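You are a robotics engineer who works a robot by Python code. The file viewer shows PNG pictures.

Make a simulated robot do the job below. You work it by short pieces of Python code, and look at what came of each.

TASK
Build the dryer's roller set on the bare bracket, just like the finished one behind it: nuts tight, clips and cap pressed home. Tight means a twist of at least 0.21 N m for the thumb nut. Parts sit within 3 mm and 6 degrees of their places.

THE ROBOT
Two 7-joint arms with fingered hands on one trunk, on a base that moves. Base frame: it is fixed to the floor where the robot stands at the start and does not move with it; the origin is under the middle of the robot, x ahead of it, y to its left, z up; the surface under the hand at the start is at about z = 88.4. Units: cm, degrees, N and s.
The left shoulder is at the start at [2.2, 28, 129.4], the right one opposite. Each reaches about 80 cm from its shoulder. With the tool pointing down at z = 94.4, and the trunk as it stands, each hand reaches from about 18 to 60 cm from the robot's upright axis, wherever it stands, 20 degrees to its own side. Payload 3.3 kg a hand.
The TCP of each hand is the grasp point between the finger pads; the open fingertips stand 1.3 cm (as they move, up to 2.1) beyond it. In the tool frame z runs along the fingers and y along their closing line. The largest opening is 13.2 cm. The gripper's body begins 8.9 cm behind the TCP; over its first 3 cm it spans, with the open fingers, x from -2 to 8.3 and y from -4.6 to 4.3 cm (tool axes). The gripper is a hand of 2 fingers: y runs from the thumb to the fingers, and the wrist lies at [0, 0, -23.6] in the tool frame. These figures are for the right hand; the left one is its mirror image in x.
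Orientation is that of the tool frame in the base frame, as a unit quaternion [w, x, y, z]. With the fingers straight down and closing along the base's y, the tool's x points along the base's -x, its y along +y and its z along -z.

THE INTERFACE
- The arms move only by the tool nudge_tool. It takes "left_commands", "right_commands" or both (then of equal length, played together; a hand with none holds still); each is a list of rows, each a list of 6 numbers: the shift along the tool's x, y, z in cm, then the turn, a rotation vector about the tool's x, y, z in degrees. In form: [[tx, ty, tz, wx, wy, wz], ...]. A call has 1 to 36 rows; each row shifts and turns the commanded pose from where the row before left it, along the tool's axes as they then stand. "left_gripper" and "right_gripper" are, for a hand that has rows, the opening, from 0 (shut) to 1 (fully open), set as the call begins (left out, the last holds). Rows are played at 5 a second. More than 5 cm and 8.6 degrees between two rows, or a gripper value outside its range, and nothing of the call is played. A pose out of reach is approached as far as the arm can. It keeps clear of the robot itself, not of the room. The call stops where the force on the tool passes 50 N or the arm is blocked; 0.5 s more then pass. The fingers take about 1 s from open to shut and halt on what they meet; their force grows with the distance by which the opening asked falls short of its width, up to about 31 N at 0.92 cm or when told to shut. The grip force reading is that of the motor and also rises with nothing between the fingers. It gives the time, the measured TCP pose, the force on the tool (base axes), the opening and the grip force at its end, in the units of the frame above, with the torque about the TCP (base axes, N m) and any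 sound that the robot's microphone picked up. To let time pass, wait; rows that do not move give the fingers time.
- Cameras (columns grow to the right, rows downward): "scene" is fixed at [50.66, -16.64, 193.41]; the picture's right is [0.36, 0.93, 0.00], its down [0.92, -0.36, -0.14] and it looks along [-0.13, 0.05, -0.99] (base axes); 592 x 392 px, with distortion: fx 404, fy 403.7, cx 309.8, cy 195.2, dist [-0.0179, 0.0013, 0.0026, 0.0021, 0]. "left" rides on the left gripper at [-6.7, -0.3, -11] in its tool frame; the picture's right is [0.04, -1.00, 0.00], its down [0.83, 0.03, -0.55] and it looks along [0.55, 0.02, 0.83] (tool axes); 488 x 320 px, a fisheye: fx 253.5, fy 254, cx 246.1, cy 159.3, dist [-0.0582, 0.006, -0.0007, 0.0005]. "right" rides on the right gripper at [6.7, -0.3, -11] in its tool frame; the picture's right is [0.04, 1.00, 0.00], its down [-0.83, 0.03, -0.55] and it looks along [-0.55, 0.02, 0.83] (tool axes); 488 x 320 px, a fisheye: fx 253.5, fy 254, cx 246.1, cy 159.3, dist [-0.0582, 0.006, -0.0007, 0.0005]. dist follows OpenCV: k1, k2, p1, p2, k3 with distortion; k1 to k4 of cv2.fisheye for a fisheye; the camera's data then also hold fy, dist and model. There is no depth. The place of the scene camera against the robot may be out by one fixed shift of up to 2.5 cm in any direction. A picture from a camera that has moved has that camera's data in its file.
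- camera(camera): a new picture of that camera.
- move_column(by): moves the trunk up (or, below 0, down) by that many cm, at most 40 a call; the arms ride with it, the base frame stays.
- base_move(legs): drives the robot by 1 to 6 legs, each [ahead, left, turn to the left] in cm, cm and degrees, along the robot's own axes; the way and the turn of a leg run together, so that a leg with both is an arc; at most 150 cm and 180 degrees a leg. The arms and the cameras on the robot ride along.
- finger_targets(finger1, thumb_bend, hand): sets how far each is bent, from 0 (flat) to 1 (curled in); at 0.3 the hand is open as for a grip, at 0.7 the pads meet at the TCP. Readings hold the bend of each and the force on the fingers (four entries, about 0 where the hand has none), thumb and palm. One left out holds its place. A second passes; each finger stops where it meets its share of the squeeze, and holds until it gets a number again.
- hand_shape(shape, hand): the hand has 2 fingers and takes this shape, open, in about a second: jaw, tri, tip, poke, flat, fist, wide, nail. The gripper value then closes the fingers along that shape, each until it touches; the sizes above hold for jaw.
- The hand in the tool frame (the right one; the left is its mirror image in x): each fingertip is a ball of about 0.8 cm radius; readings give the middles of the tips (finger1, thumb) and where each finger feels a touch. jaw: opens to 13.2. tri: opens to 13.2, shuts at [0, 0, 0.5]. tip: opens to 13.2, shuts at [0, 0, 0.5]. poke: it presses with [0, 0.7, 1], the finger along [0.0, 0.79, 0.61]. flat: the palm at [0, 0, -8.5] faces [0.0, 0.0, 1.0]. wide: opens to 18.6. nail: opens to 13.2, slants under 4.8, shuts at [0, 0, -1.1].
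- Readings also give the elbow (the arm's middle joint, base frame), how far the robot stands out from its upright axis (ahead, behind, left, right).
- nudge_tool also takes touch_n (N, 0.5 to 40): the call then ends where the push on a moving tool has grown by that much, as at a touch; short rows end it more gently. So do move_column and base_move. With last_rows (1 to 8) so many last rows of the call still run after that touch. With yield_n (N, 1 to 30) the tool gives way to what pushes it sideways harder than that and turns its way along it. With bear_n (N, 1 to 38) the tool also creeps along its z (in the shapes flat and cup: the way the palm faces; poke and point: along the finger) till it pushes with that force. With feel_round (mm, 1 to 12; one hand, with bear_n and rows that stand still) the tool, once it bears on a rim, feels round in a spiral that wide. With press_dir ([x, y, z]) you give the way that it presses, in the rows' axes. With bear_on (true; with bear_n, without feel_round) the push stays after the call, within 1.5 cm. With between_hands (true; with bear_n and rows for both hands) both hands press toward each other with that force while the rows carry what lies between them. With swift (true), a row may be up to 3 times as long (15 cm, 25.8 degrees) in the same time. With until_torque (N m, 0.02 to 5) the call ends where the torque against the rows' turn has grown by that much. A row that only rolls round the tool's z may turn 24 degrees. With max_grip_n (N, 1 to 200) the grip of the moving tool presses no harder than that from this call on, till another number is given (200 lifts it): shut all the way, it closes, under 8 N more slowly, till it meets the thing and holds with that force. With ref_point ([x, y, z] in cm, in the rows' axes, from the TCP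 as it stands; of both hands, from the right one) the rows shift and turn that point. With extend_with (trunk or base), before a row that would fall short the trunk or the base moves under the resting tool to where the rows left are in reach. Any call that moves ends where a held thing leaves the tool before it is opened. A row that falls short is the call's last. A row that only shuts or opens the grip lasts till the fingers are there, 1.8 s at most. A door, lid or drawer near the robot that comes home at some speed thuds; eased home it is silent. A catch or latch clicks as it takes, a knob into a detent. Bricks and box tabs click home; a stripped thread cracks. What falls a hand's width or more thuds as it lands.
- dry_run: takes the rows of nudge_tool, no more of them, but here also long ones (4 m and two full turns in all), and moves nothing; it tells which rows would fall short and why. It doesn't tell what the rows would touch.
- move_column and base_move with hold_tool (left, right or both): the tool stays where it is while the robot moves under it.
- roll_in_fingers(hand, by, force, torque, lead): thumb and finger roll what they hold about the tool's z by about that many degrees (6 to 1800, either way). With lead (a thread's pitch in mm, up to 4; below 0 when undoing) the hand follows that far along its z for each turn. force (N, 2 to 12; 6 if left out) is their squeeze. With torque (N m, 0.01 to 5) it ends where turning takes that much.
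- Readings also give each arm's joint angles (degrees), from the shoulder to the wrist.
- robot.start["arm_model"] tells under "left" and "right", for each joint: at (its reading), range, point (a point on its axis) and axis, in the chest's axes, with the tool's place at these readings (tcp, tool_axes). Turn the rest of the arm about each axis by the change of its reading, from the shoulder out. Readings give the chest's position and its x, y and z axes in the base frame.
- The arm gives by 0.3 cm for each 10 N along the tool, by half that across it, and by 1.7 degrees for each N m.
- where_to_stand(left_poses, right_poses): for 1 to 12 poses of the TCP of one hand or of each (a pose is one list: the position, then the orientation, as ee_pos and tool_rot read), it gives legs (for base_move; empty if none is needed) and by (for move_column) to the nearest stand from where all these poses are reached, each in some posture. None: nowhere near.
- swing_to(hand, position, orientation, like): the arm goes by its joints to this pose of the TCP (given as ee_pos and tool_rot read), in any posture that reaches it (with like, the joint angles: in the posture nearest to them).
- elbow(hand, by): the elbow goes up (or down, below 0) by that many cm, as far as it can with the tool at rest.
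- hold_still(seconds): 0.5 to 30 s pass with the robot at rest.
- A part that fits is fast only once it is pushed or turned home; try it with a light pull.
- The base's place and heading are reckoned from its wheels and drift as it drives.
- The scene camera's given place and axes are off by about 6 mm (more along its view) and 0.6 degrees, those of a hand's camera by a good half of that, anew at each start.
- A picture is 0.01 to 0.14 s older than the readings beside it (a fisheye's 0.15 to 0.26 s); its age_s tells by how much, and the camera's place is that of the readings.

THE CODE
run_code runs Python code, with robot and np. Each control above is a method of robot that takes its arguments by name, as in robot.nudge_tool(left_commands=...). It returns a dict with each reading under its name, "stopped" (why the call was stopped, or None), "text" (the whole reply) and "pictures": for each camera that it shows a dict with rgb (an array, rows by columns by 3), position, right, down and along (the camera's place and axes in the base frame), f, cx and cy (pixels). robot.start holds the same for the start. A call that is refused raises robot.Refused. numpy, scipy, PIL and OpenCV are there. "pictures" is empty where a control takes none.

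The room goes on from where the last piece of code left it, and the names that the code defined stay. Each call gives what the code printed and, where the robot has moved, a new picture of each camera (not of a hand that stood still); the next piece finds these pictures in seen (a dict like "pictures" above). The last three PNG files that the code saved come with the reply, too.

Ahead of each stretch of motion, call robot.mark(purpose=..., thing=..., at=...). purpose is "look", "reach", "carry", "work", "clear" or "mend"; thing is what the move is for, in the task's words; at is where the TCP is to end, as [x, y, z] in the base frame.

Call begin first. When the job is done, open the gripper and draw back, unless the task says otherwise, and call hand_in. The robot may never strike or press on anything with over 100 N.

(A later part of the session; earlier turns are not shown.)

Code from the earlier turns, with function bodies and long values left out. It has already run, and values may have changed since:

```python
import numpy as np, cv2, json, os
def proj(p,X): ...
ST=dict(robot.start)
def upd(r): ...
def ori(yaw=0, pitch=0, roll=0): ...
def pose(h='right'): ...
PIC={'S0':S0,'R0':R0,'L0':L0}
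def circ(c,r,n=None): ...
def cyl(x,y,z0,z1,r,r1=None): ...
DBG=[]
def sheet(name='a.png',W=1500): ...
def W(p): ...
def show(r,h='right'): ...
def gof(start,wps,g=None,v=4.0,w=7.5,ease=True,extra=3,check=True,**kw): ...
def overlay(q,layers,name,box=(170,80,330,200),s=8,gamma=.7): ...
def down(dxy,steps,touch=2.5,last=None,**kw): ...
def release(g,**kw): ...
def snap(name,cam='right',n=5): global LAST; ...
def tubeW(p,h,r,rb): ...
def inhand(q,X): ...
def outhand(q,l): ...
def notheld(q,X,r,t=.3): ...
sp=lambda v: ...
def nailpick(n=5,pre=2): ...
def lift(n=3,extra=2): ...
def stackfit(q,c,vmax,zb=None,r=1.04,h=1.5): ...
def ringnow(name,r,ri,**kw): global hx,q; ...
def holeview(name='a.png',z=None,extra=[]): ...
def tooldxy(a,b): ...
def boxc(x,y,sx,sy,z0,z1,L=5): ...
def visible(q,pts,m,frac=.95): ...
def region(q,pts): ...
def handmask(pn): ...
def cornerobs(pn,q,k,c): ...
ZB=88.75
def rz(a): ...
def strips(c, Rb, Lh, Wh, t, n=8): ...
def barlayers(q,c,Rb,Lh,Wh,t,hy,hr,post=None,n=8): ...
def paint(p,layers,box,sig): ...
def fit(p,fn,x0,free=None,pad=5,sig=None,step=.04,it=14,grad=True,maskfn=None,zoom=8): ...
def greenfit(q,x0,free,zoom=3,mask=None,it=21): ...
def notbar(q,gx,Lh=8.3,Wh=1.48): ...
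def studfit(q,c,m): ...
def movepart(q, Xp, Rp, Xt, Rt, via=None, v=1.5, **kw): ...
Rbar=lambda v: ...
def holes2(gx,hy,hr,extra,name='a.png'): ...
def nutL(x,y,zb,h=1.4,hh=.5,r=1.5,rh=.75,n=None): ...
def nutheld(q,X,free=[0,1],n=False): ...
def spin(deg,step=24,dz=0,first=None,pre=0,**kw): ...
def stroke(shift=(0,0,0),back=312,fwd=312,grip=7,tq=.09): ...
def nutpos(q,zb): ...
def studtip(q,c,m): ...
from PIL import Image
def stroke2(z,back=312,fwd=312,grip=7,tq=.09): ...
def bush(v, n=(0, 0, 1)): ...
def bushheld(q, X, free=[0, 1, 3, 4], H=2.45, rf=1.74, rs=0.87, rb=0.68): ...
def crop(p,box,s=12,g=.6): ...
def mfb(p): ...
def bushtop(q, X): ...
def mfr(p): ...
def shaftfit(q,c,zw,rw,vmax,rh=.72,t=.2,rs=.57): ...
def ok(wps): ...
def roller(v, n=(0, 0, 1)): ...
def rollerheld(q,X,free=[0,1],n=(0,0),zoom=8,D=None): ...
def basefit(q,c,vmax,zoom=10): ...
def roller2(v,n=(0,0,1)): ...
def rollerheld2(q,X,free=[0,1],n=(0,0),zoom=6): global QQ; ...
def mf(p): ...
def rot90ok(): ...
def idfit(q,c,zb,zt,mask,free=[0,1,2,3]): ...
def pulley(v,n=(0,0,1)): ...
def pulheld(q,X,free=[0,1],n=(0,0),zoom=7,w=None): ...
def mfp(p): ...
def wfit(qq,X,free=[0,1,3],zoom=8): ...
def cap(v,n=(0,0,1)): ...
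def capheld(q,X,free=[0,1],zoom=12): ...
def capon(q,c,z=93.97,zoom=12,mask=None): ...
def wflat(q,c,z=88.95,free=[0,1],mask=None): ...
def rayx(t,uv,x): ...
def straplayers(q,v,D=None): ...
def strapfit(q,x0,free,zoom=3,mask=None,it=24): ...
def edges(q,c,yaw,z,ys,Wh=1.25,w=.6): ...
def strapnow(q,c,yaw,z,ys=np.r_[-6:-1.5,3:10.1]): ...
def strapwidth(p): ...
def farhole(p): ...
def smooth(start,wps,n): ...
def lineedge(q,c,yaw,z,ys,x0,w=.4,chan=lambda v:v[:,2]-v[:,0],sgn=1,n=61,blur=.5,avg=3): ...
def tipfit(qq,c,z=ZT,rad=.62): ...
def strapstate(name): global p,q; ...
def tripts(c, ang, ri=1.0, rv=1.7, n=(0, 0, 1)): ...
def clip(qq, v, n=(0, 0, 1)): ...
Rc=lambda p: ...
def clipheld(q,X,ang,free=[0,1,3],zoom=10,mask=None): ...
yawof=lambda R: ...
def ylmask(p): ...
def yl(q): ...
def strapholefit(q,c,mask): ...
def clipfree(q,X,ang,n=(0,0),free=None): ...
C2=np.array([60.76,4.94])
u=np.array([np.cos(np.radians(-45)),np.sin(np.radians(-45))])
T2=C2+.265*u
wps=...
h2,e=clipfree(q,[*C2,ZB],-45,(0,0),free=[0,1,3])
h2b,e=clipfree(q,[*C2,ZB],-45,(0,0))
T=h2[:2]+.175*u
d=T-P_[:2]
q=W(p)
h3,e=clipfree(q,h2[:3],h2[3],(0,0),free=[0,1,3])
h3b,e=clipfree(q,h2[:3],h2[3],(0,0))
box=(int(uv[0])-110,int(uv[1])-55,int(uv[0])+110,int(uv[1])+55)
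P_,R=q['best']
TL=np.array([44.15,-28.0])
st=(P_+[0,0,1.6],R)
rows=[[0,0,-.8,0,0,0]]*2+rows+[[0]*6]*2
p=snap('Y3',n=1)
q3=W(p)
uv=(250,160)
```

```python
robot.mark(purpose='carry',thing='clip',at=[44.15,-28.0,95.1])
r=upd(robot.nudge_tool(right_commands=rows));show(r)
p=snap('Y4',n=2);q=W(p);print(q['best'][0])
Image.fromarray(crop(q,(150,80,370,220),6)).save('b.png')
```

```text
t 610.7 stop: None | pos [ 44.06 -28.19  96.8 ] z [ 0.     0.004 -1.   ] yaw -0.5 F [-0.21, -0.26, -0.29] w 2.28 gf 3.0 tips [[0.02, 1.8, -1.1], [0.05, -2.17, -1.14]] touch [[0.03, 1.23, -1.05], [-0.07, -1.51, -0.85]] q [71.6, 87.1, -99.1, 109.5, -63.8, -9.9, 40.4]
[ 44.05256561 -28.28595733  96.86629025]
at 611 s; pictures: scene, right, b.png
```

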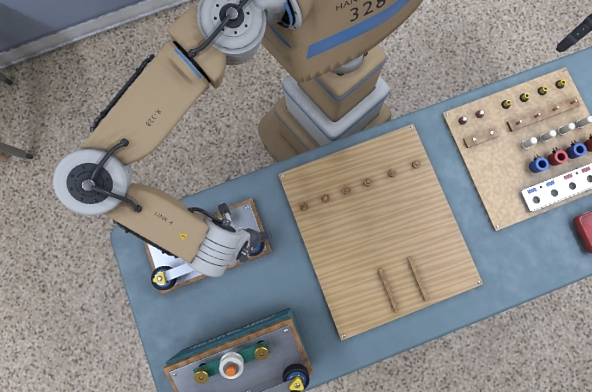

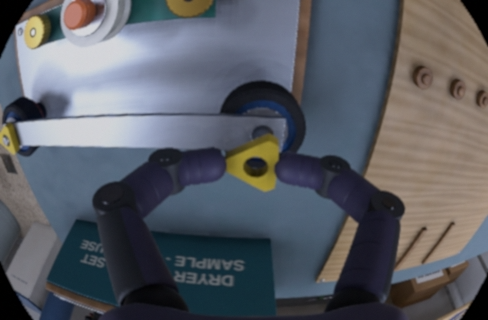

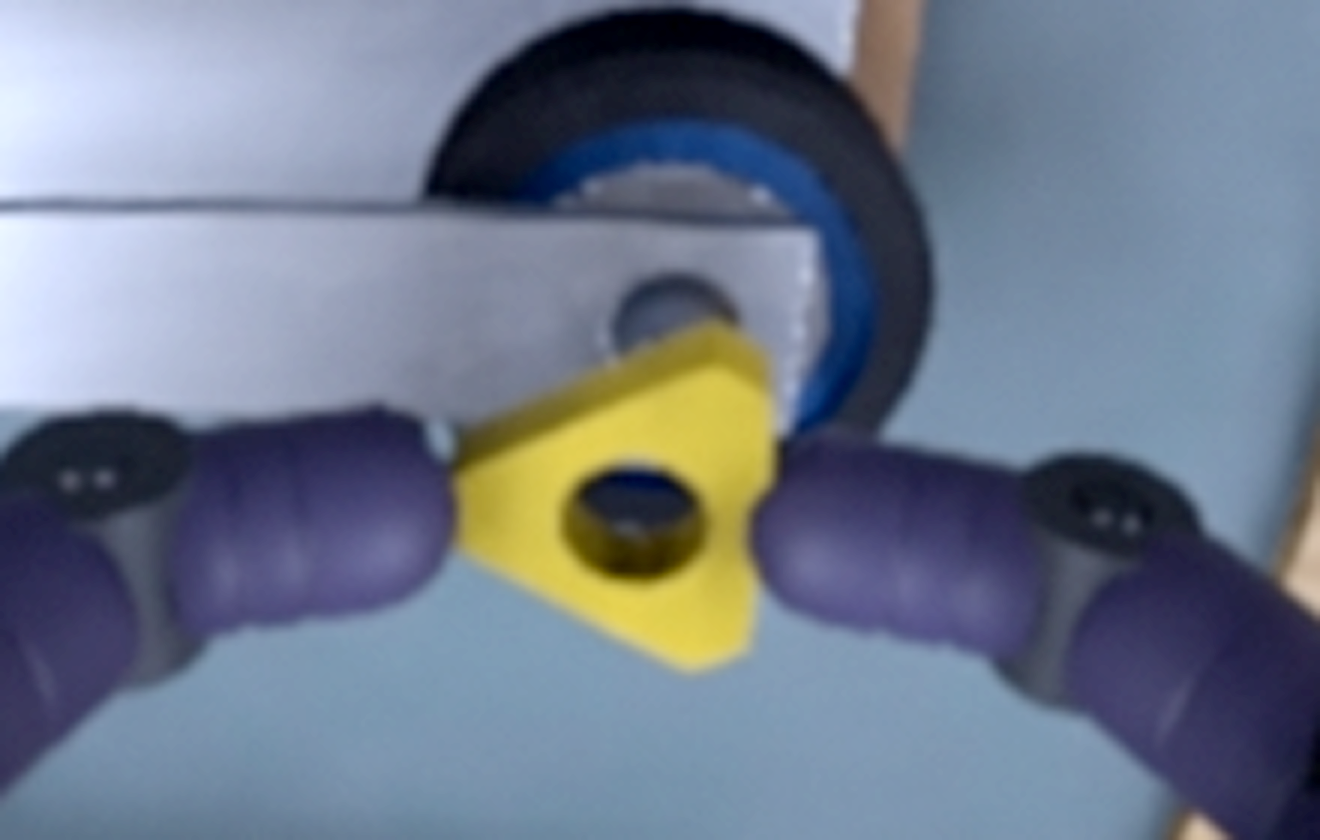

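```python
hx,e=clipfree(q,outhand(q,np.array([0,.15,-.2])),-90.6,(0,0));print(hx,e,inhand(q,hx[:3]))
hx_,e=clipfree(q3,h3[:3],-45,(0,0));print(hx_,e,inhand(q3,hx_[:3]))
c=np.array([44.15,-27.72])
def mk(p_):
    m=np.zeros((320,488),bool);m[80:128,:]=True;m[128:150,278:]=True;return m
rf,e=fit(q,lambda v:[circ((v[0],v[1],93.95),v[2]),circ((v[0],v[1],94.3),1.635)],[*c,2.3],pad=3,step=.03,it=21,zoom=8,maskfn=lambda _:(lambda m:(m.__setitem__((slice(113,None),slice(None,287)),False),m)[1])(mk(0)));print(rf,e)
box=(200,90,320,200)
a=overlay(q,[circ((c[0],c[1],94.3),1.635),circ((c[0],c[1],96),.38),circ((c[0],c[1],95.72),.57),circ((c[0],c[1],94.7),.57)],None,box,s=6)
c2=hx[:2]
b=overlay(q,[circ((c2[0],c2[1],94.3),1.635),circ((c2[0],c2[1],96),.38),circ((c2[0],c2[1],95.72),.57),circ((c2[0],c2[1],94.7),.57)],None,box,s=6)
Image.fromarray(np.hstack([a,b])).save('b.png');sheet('a.png')
```

```text
[ 44.48  -28.08   96.635 -89.059  -0.115  -0.078] 36.2 [-0.42597598  0.20787178  0.23226613]
[ 61.095   4.9    88.83  -44.79   -0.052  -0.009] 33.2 [-0.10045656  0.13831695 -0.30629375]
[ 43.942 -27.695   1.94 ] 6.6
at 611 s; pictures: b.png, a.png
```

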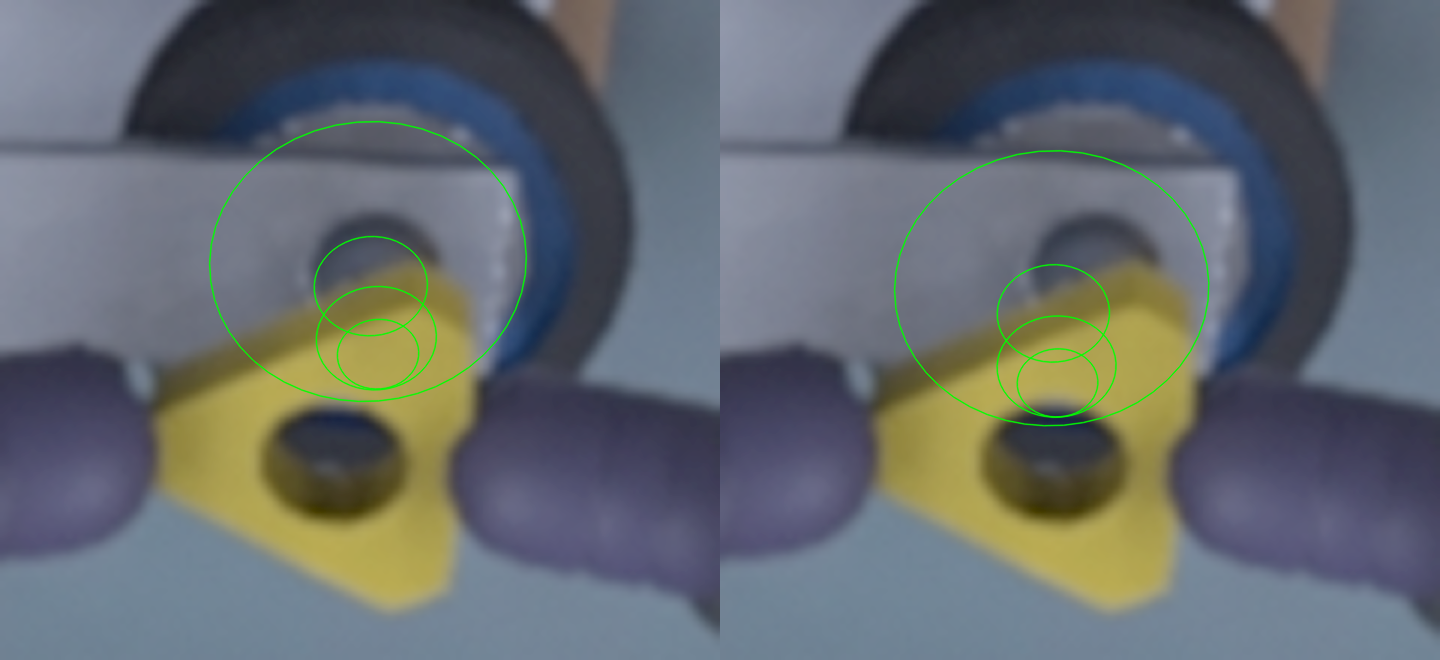

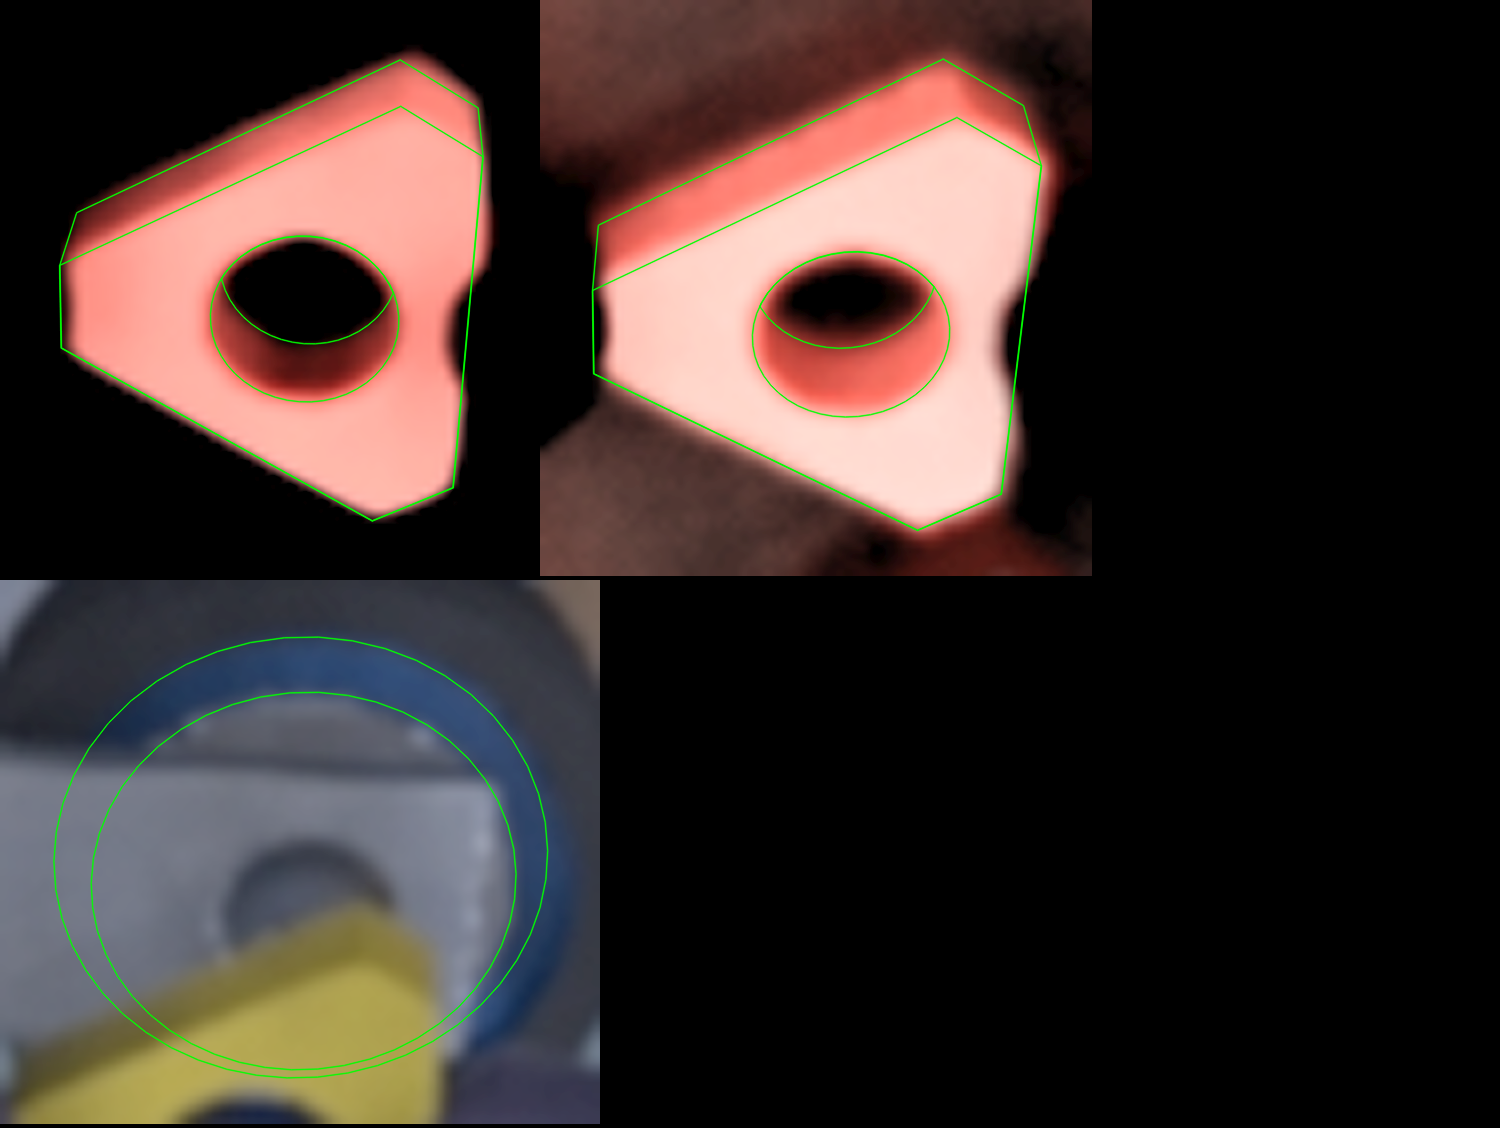

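```python
P_,R=pose()
d=R.T@np.array([-.19,.40,-.55])
r=upd(robot.nudge_tool(right_commands=[[*map(float,d*.6),0,0,0],[*map(float,d*.4),0,0,0],[0]*6,[0]*6]));show(r)
p=snap('Y5',n=2);q=W(p);print(q['best'][0])
HL=np.array([-.085,.2,-.14]);X=outhand(q,HL);print(X)
c2=X[:2]
a=overlay(q,[circ((c2[0],c2[1],94.3),1.635),circ((c2[0],c2[1],96),.38),circ((c2[0],c2[1],95.72),.57),circ((c2[0],c2[1],94.7),.57)],None,box,s=6)
Image.fromarray(np.hstack([a,crop(q,box,6)])).save('b.png')
```

```text
t 611.6 stop: None | pos [ 44.02 -27.85  96.54] z [ 0.     0.004 -1.   ] yaw -0.5 F [0.1, 0.41, -0.11] w 2.28 gf 3.0 tips [[0.02, 1.8, -1.1], [0.05, -2.17, -1.14]] touch [[0.0, 1.17, -1.11], [-0.15, -1.5, -0.9]] q [70.9, 86.4, -99.6, 109.6, -62.8, -10.6, 41.0]
[ 44.01313861 -27.88161262  96.47662517]
[ 44.09930273 -27.682623    96.61735142]
at 612 s; pictures: scene, right, b.png
```

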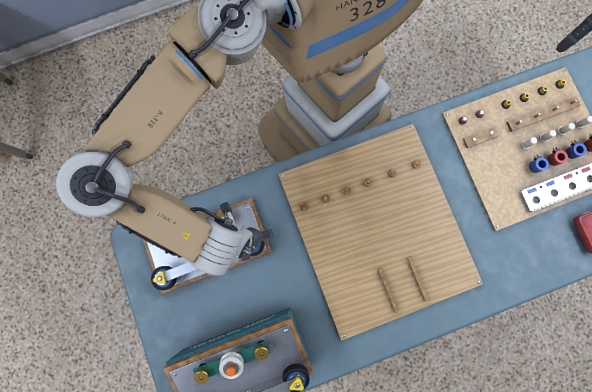

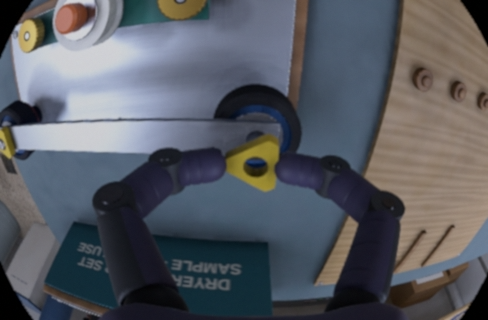

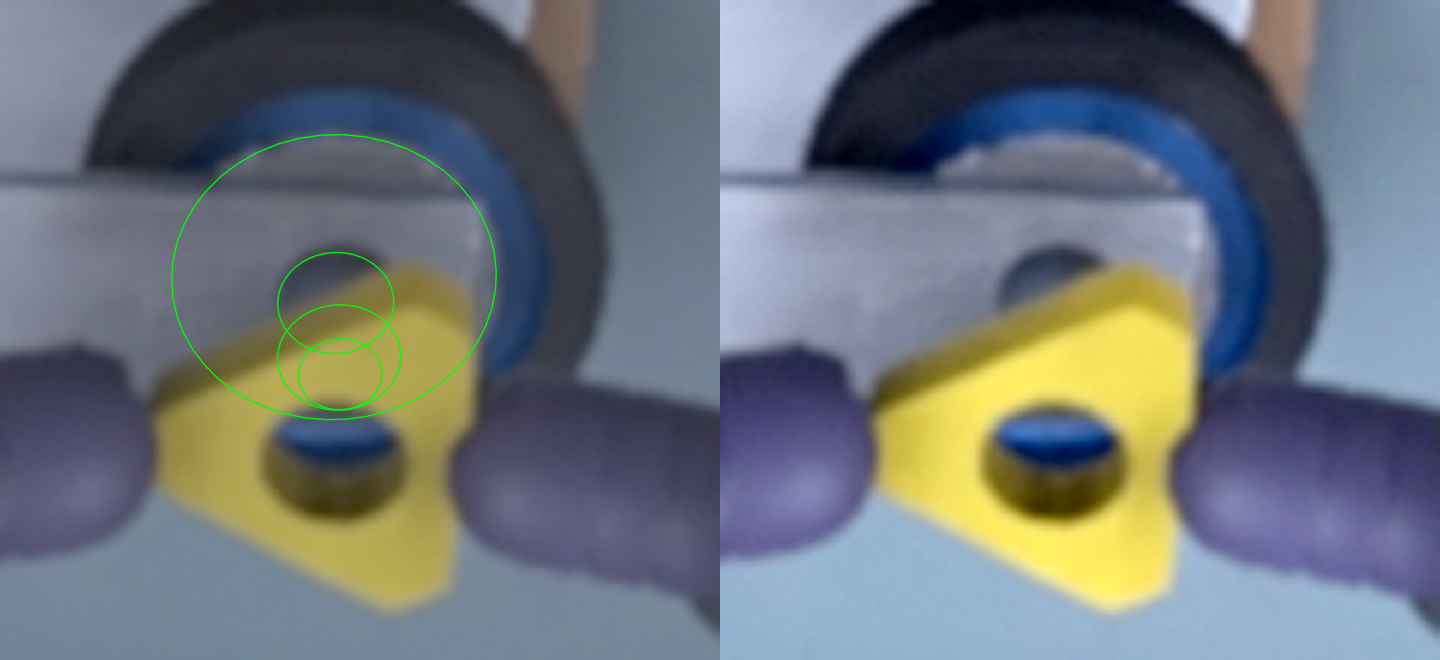

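```python
r=down((-.02,0),[.25,.2]+[.15]*9+[.12]*2,touch=2.5)
p=snap('Y6',n=2);q=W(p);print(q['best'][0])
X=outhand(q,HL);print(X)
hx,e=clipfree(q,X,-90.6,(0,0));print(hx,e,inhand(q,hx[:3]))
c2=X[:2]
a=overlay(q,[circ((c2[0],c2[1],94.3),1.635),circ((c2[0],c2[1],96),.38),circ((c2[0],c2[1],95.72),.57),circ((c2[0],c2[1],94.7),.57)],None,box,s=6)
Image.fromarray(np.hstack([a,crop(q,box,6)])).save('b.png');sheet('a.png')
```

```text
t 614.9 stop: stopped in row 13 (right hand): the force on the tool changed by as much as was asked; the commanded pose now lies on the row's line, as far along as the tool got | pos [ 43.97 -27.93  94.56] z [ 0.     0.004 -1.   ] yaw -0.5 F [1.9, 0.8, 1.7] w 2.33 gf 2.7 tips [[-0.02, 1.89, -1.07], [0.07, -2.1, -1.24]] touch [[0.05, 1.3, -1.13], [-0.19, -1.4, -1.13]] q [68.0, 84.6, -101.1, 107.0, -58.3, -11.3, 39.7]
   > heard: snap
   > stopped in row 13 (right hand): the force on the tool changed by as much as was asked; the commanded pose now lies on the row's line, as far along as the tool got
[ 43.94984464 -27.90736342  94.53456997]
[ 44.03624535 -27.70848401  94.67530694]
[ 44.284 -27.696  94.67  -88.097  -0.08    0.02 ] 39.3 [-0.33265978  0.21421715 -0.13462569]
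at 615 s; pictures: scene, right, b.png, a.png
```

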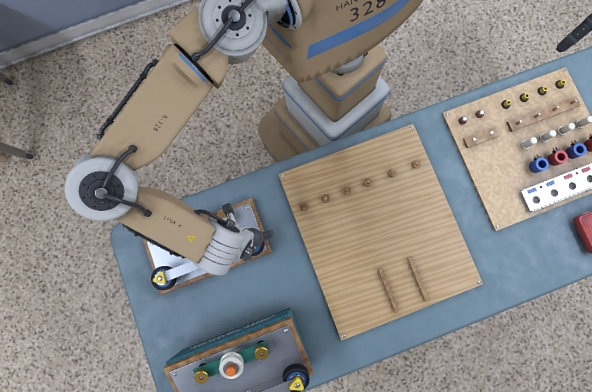

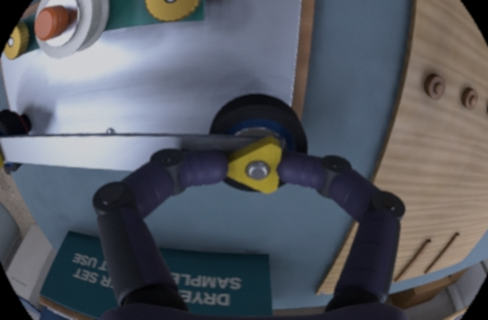

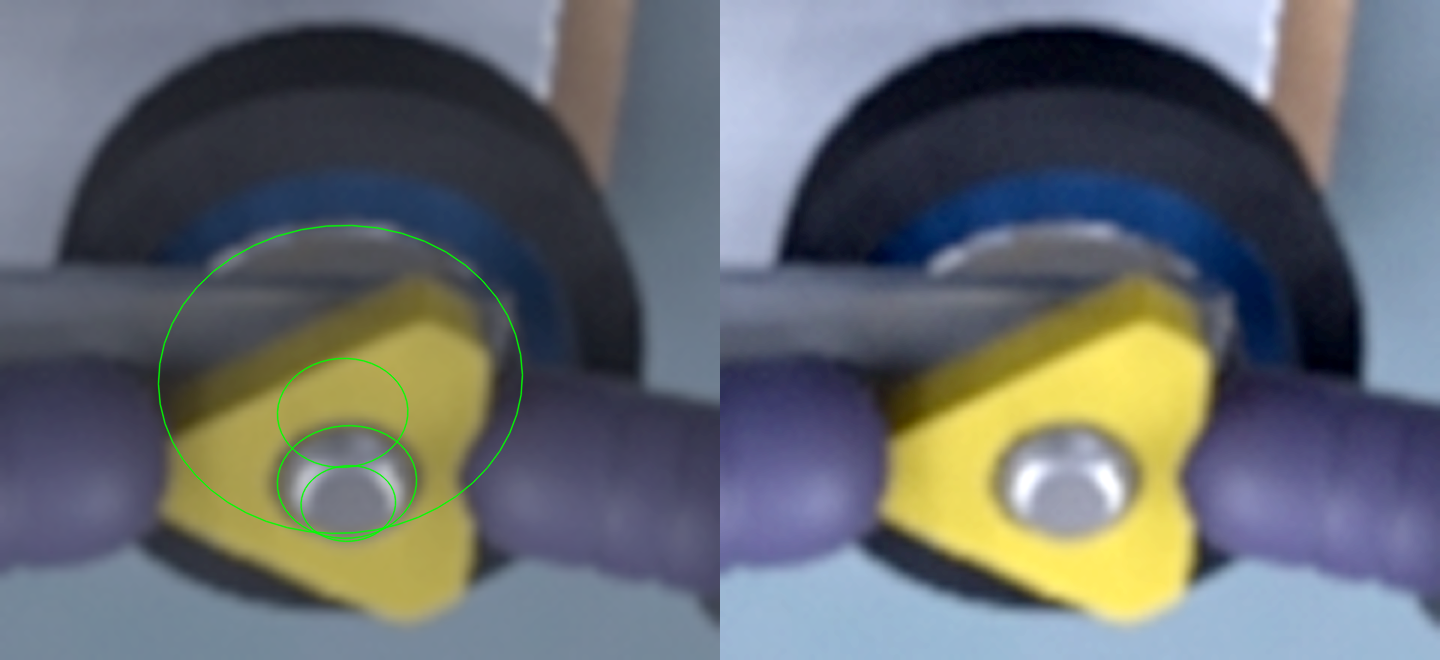

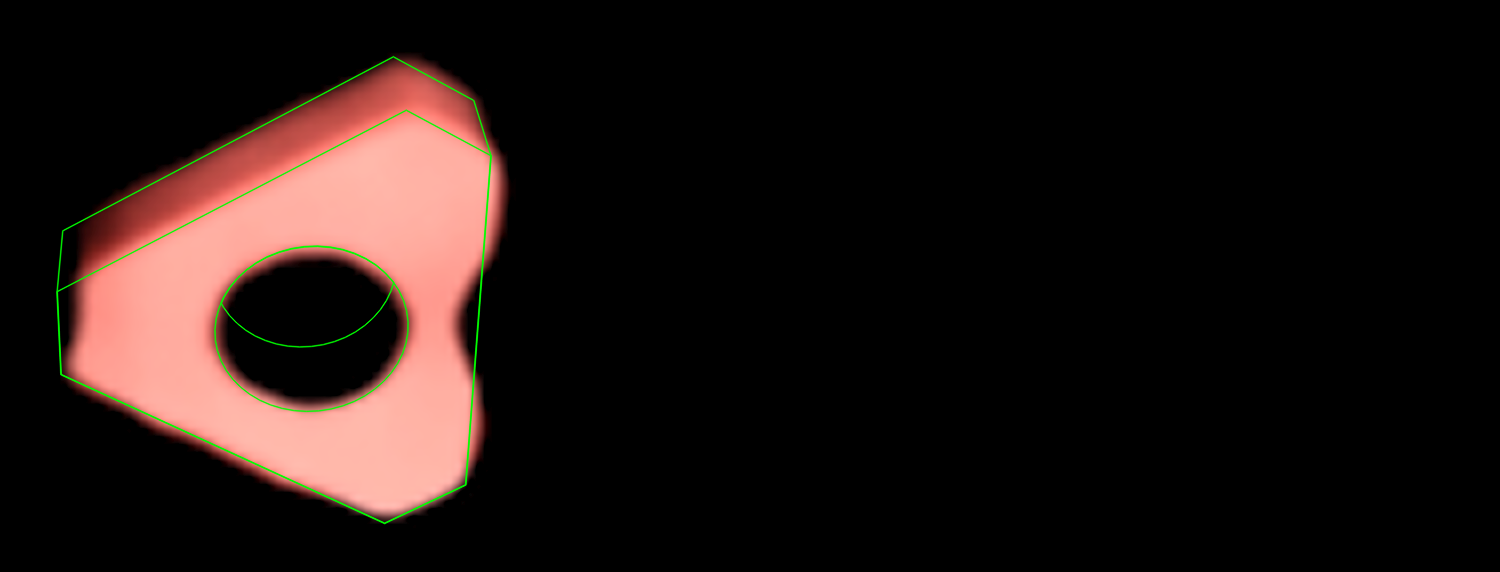

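```python
robot.mark(purpose='work',thing='clip',at=[43.97,-27.93,94.8])
r=upd(robot.nudge_tool(right_commands=[[0,0,-.1,0,0,0]]*4+[[0]*6]*2,touch_n=3.2));show(r)
p=snap('Y7',n=2);q7=W(p);print(q7['best'][0])
a=overlay(q7,[circ((c2[0],c2[1],94.3),1.635),circ((c2[0],c2[1],96),.38),circ((c2[0],c2[1],95.72),.57)],None,box,s=6)
Image.fromarray(np.hstack([a,crop(q7,box,6)])).save('b.png')
```

```text
t 616.4 stop: None | pos [ 43.99 -27.95  94.81] z [ 0.     0.004 -1.   ] yaw -0.5 F [-0.04, 2.02, 0.14] w 2.17 gf 3.1 tips [[0.01, 1.74, -1.0], [0.01, -1.99, -1.23]] touch [[0.0, 1.27, -0.83], [-0.29, -1.42, -0.85]] q [68.3, 85.0, -100.6, 107.6, -59.2, -11.2, 39.9]
[ 43.93204672 -27.87627548  94.80581775]
at 616 s; pictures: scene, right, b.png
```

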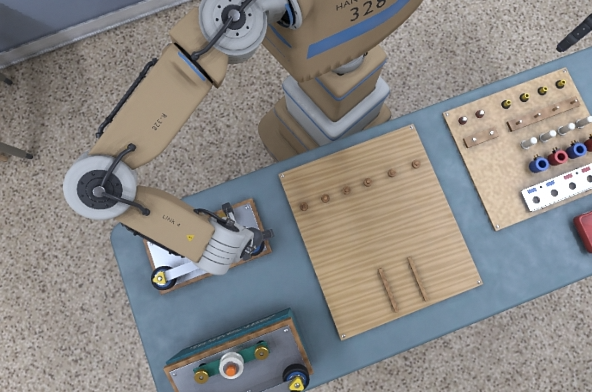

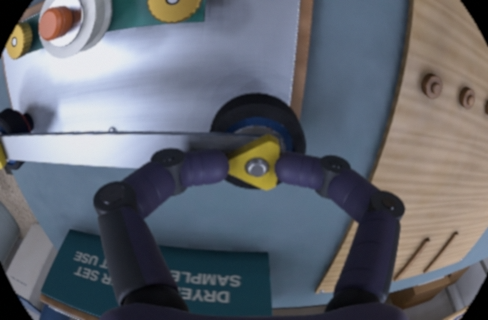

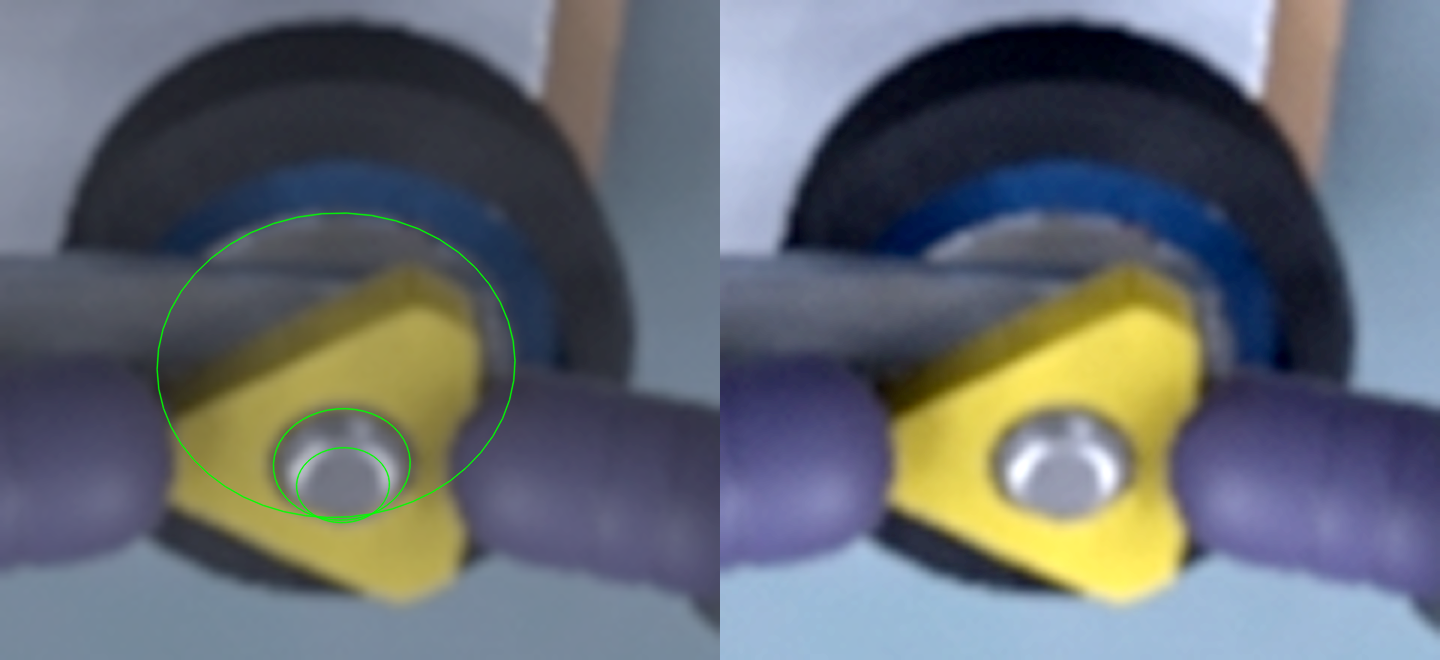

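```python
robot.mark(purpose='clear',thing='clip',at=[44.0,-27.8,97.0])
release(3.6/13.2)
P_,R=q7['best']
r=gof((P_,R),[(np.array([44.0,-27.75,96.9]),R)],v=1.2,extra=2)
p=snap('Y8');q=W(p);print(q['best'][0])
c=np.array([44.04,-27.71])
def holetip(qq,c):
    def mf(p):
        m=np.zeros((320,488),np.uint8);cv2.fillConvexPoly(m,cv2.convexHull(np.round(proj(p,cyl(c[0],c[1],95.6,96,.9))).astype(np.int32)),1);return m>0
    return fit(qq,lambda v:[cyl(v[0],v[1],v[2],95.72,v[3],.57),circ((v[0],v[1],96),v[4])],[*c,95.6,.6,.38],pad=3,maskfn=mf,step=.02,it=30,zoom=14)
print(holetip(q,c));q15=W(PIC['X15']);print(holetip(q15,np.array([43.8,-50.8])))
print(clipfree(q,[*c,94.8],-90,(0,0),free=[0,1,3]),clipfree(q,[*c,94.8],-90,(0,0)))
def cr(qq,c):
    uv=proj(qq,np.array([[*c,95.5]]))[0];return crop(qq,(int(uv[0])-40,int(uv[1])-40,int(uv[0])+40,int(uv[1])+30),9)
Image.fromarray(np.hstack([cr(q,c),cr(q15,[43.8,-50.8])])).save('b.png');sheet('a.png')
```

```text
t 617.8 stop: None | pos [ 44.03 -27.99  94.79] z [ 0.     0.004 -1.   ] yaw -0.5 F [-0.62, 0.52, 0.27] w 3.55 gf 0.1 tips [[0.02, 2.66, -0.96], [0.03, -2.67, -1.23]] touch None q [68.3, 85.0, -100.6, 107.6, -59.1, -11.2, 39.9]
t 619.0 stop: None | pos [ 44.07 -27.77  97.  ] z [ 0.     0.004 -1.   ] yaw -0.5 F [0.21, 0.13, 0.27] w 3.55 gf 0.0 tips [[0.02, 2.66, -0.96], [0.03, -2.67, -1.23]] touch None q [70.7, 86.8, -98.1, 110.3, -64.1, -10.3, 41.4]
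[ 44.06186685 -27.79295511  96.96889135]
(array([ 44.143, -27.67 ,  95.801,   0.634,   0.508]), 23.0)
(array([ 43.779, -50.874,  95.83 ,   0.607,   0.463]), 22.2)
(array([ 44.323, -27.651,  94.8  , -87.971,   0.   ,   0.   ]), 34.3) (array([ 44.42 , -27.62 ,  94.748, -87.859,  -0.119,  -0.031]), 29.9)
at 619 s; pictures: scene, right, b.png, a.png
```

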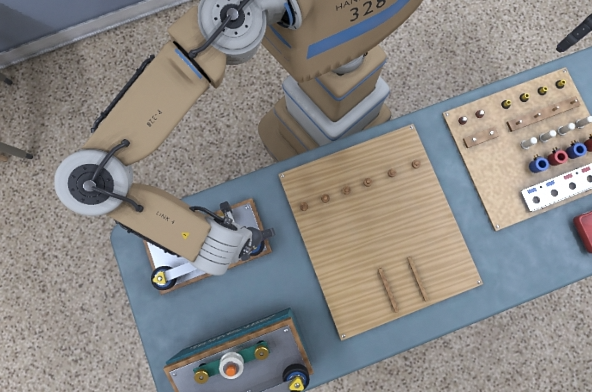

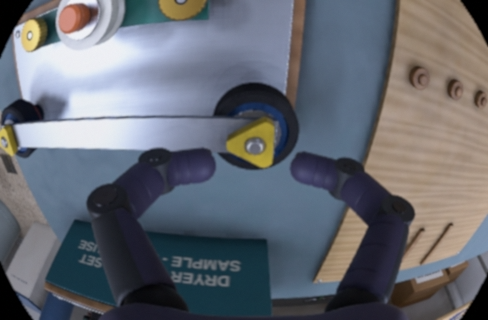

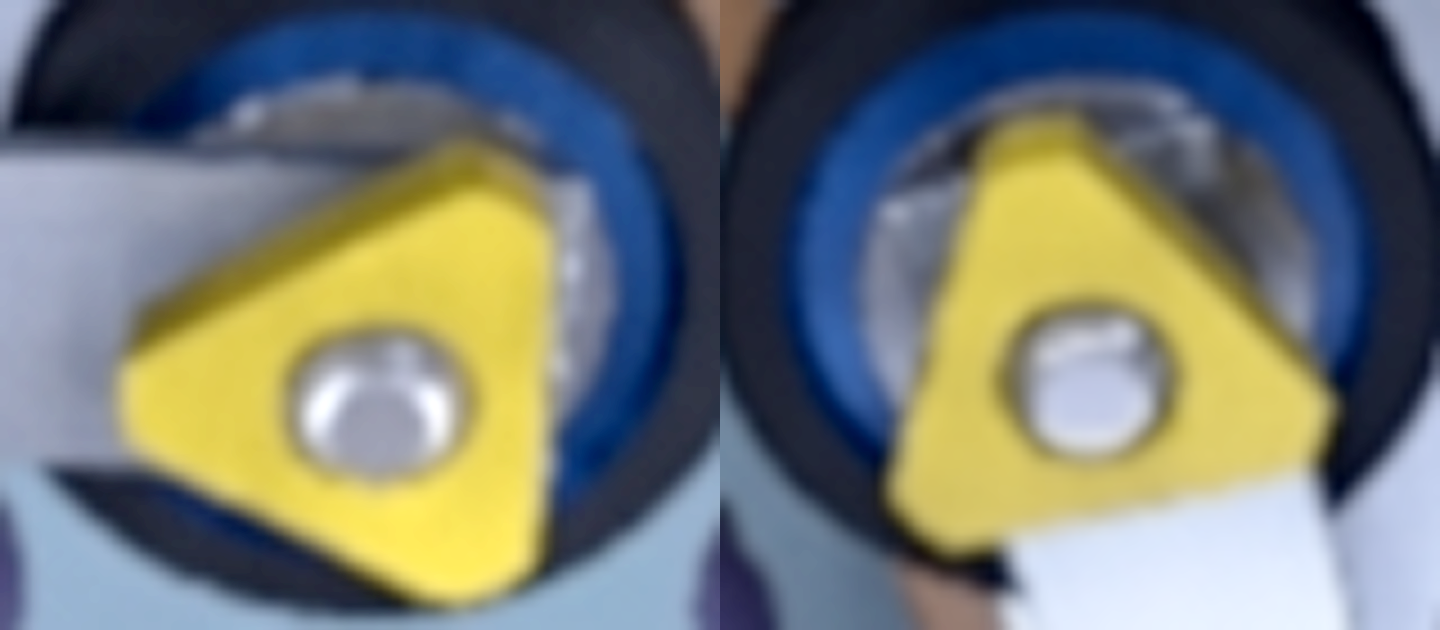

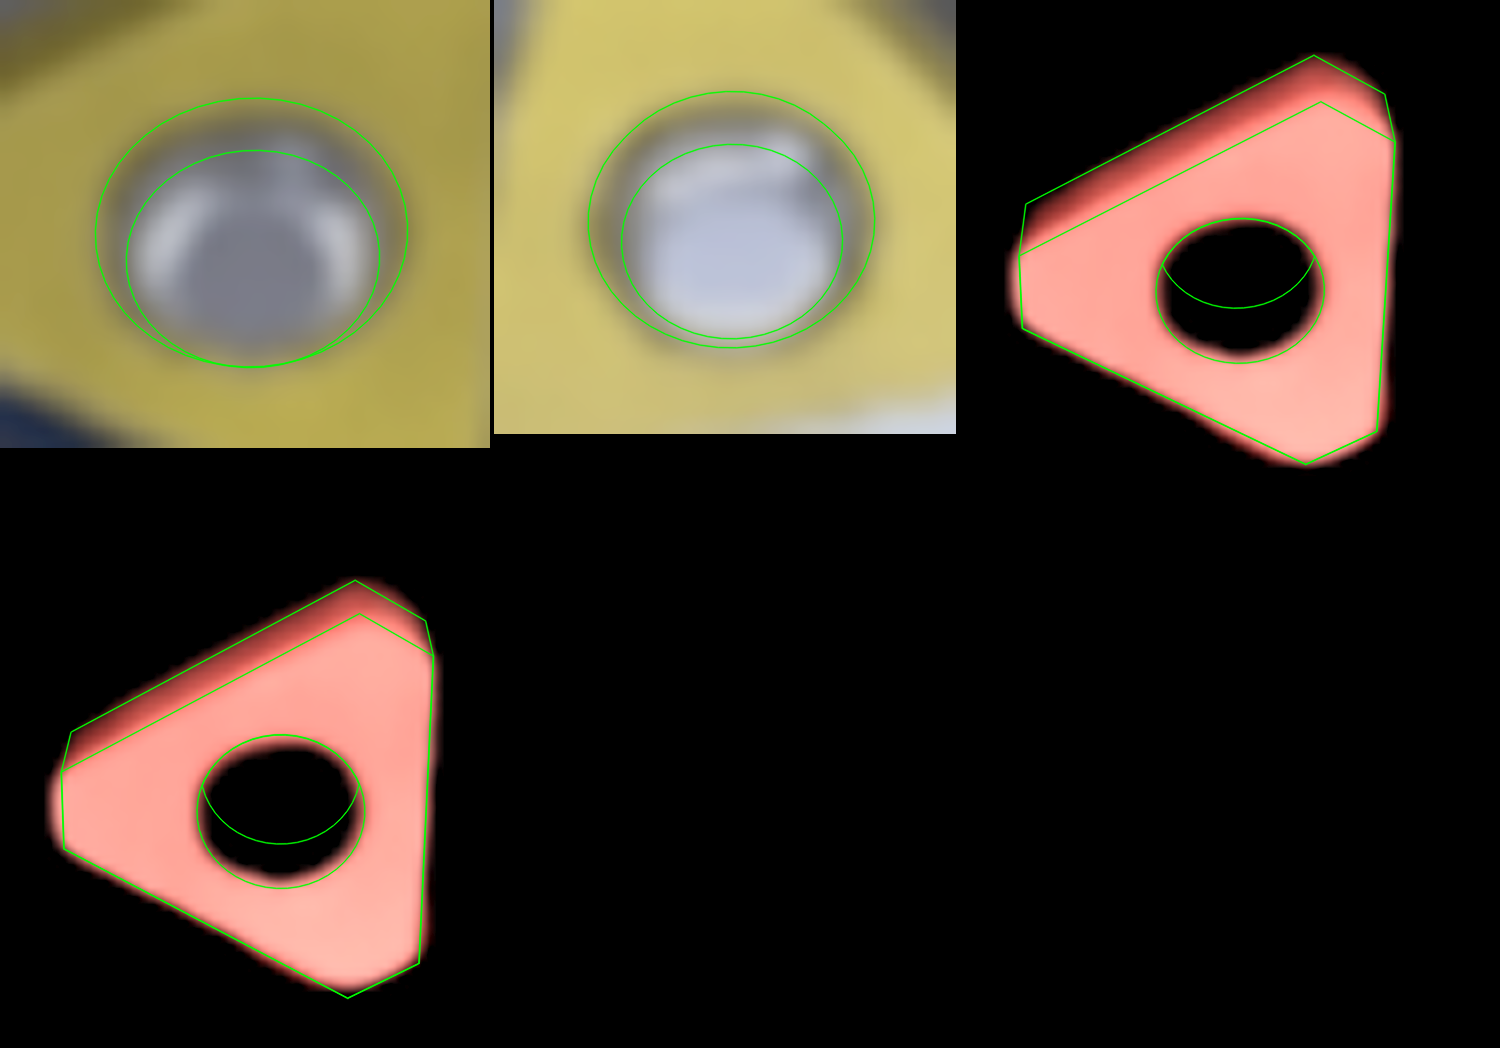

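```python
robot.mark(purpose='work',thing='clip',at=[44.12,-27.6,95.2])
Pc,Rr=pose()
r=upd(robot.nudge_tool(right_commands=[[*map(float,Rr.T@np.r_[.03,.1,-.3]),0,0,0]]*2+[[0]*6],right_gripper=.75/13.2,max_grip_n=8));show(r)
p=snap('Y9',n=2);q=W(p);tp,e=tipfit(q,np.array([44.12,-27.68]));DBG.clear()
t=np.array(ST['right_fingertips']);mid=t[:,1].mean();P_,R=q['best']
d=np.clip(tp-(P_[:2]+R[:2,1]*mid),-.3,.3);print(tp,P_,mid,d)
r=down(d,[.3,.25,.2]+[.12]*9,touch=14)
p=snap('Y10',n=2);q=W(p);print(q['best'][0])
Image.fromarray(crop(q,(190,90,320,200),7)).save('b.png')
```

```text
t 620.1 stop: None | pos [ 43.9  -27.62  96.4 ] z [ 0.     0.004 -1.   ] yaw -0.5 F [0.7, 0.5, 0.2] w 0.96 gf 5.4 tips [[0.05, 1.23, -1.08], [-0.04, -1.37, -1.09]] touch None q [69.9, 86.0, -98.6, 109.8, -62.9, -10.9, 41.6]
[ 44.034 -27.689] [ 43.95964625 -27.6318318   96.3726974 ] -0.07000000000000006 [0.07473753 0.01283027]
t 623.0 stop: stopped in row 12 (right hand): the force on the tool changed by as much as was asked; the commanded pose now lies on the row's line, as far along as the tool got | pos [ 44.25 -27.6   95.23] z [ 0.002  0.004 -1.   ] yaw -0.5 F [0.2, -0.8, 3.4] w 0.79 gf 7.5 tips [[-0.07, 1.11, -1.14], [-0.02, -1.22, -1.23]] touch [[0.01, 0.64, -0.34], [-0.01, -0.76, -0.39]] q [68.1, 84.7, -99.2, 108.0, -60.5, -11.2, 40.6]
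   > stopped in row 12 (right hand): the force on the tool changed by as much as was asked; the commanded pose now lies on the row's line, as far along as the tool got
[ 44.18121573 -27.62148808  95.26162675]
at 623 s; pictures: scene, right, b.png
```

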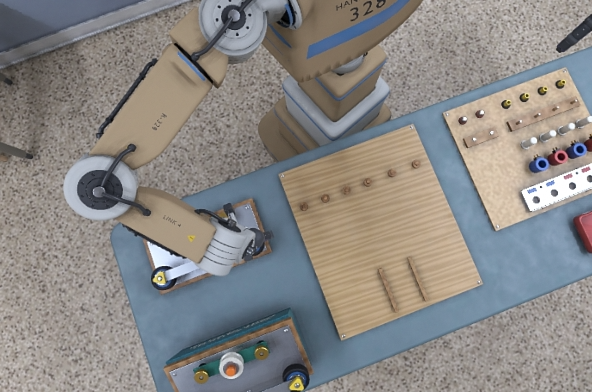

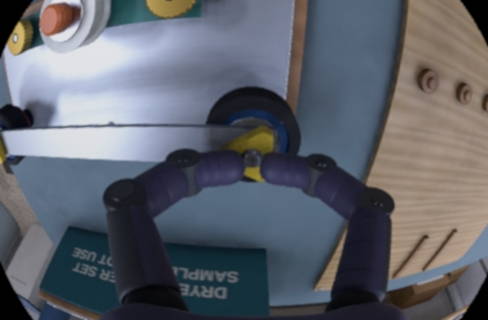

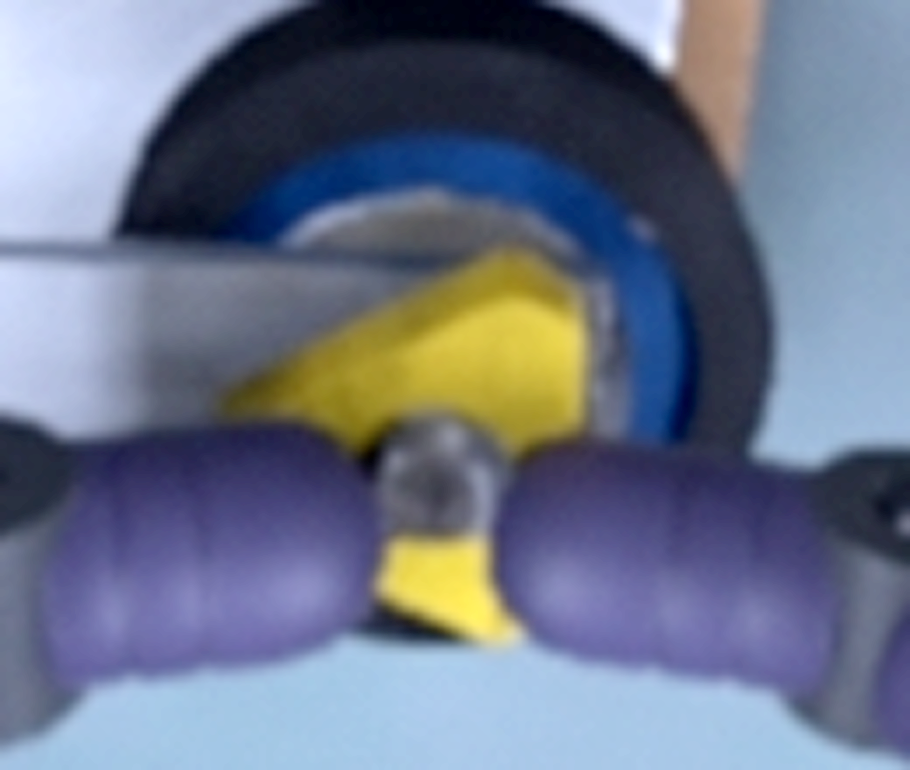

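```python
P_,R=q['best']
end=np.array([29.,-31.,106.])
wps=[(P_+[0,0,3.5],R),(np.array([40.,-28.5,103.]),R),(end,ori(-.5))]
print(ok(wps))
robot.mark(purpose='clear',thing='roller set',at=[float(v) for v in end])
rows=smooth((P_,R),wps,14)+[[0]*6]*2
t=robot.dry_run(right_commands=rows)['text'];print(t[:100])
assert 'every row is in reach' in t
print(np.round(np.array(rows)[:5,:3],2))
r=upd(robot.nudge_tool(right_commands=rows,right_gripper=4.6/13.2));show(r)
p=snap('Z1');q=W(p);sc=snap('sZ1','scene')
Image.fromarray(crop(p,(60,60,430,300),4,.8)).save('a.png')
Image.fromarray(crop(sc,(130,185,330,392),6,.9)).save('b.png')
```

```text
every row is in reach
every row is in reach
right fingertips at the last pose, as now bent (base frame): [[29.0, -29.9, 10
[[-0.    0.   -0.27]
 [-0.    0.   -0.52]
 [-0.    0.   -0.96]
 [ 0.09 -0.02 -1.47]
 [ 1.17 -0.25 -1.57]]
t 626.4 stop: None | pos [ 28.98 -31.02 105.86] z [-0.    -0.002 -1.   ] yaw -0.3 F [0.31, 0.02, 0.1] w 4.76 gf 0.1 tips [[-0.06, 3.16, -1.03], [0.07, -3.06, -1.05]] touch None q [19.4, 127.4, -72.2, 144.3, -33.5, -9.5, 39.2]
at 626 s; pictures: scene, right, a.png, b.png
```

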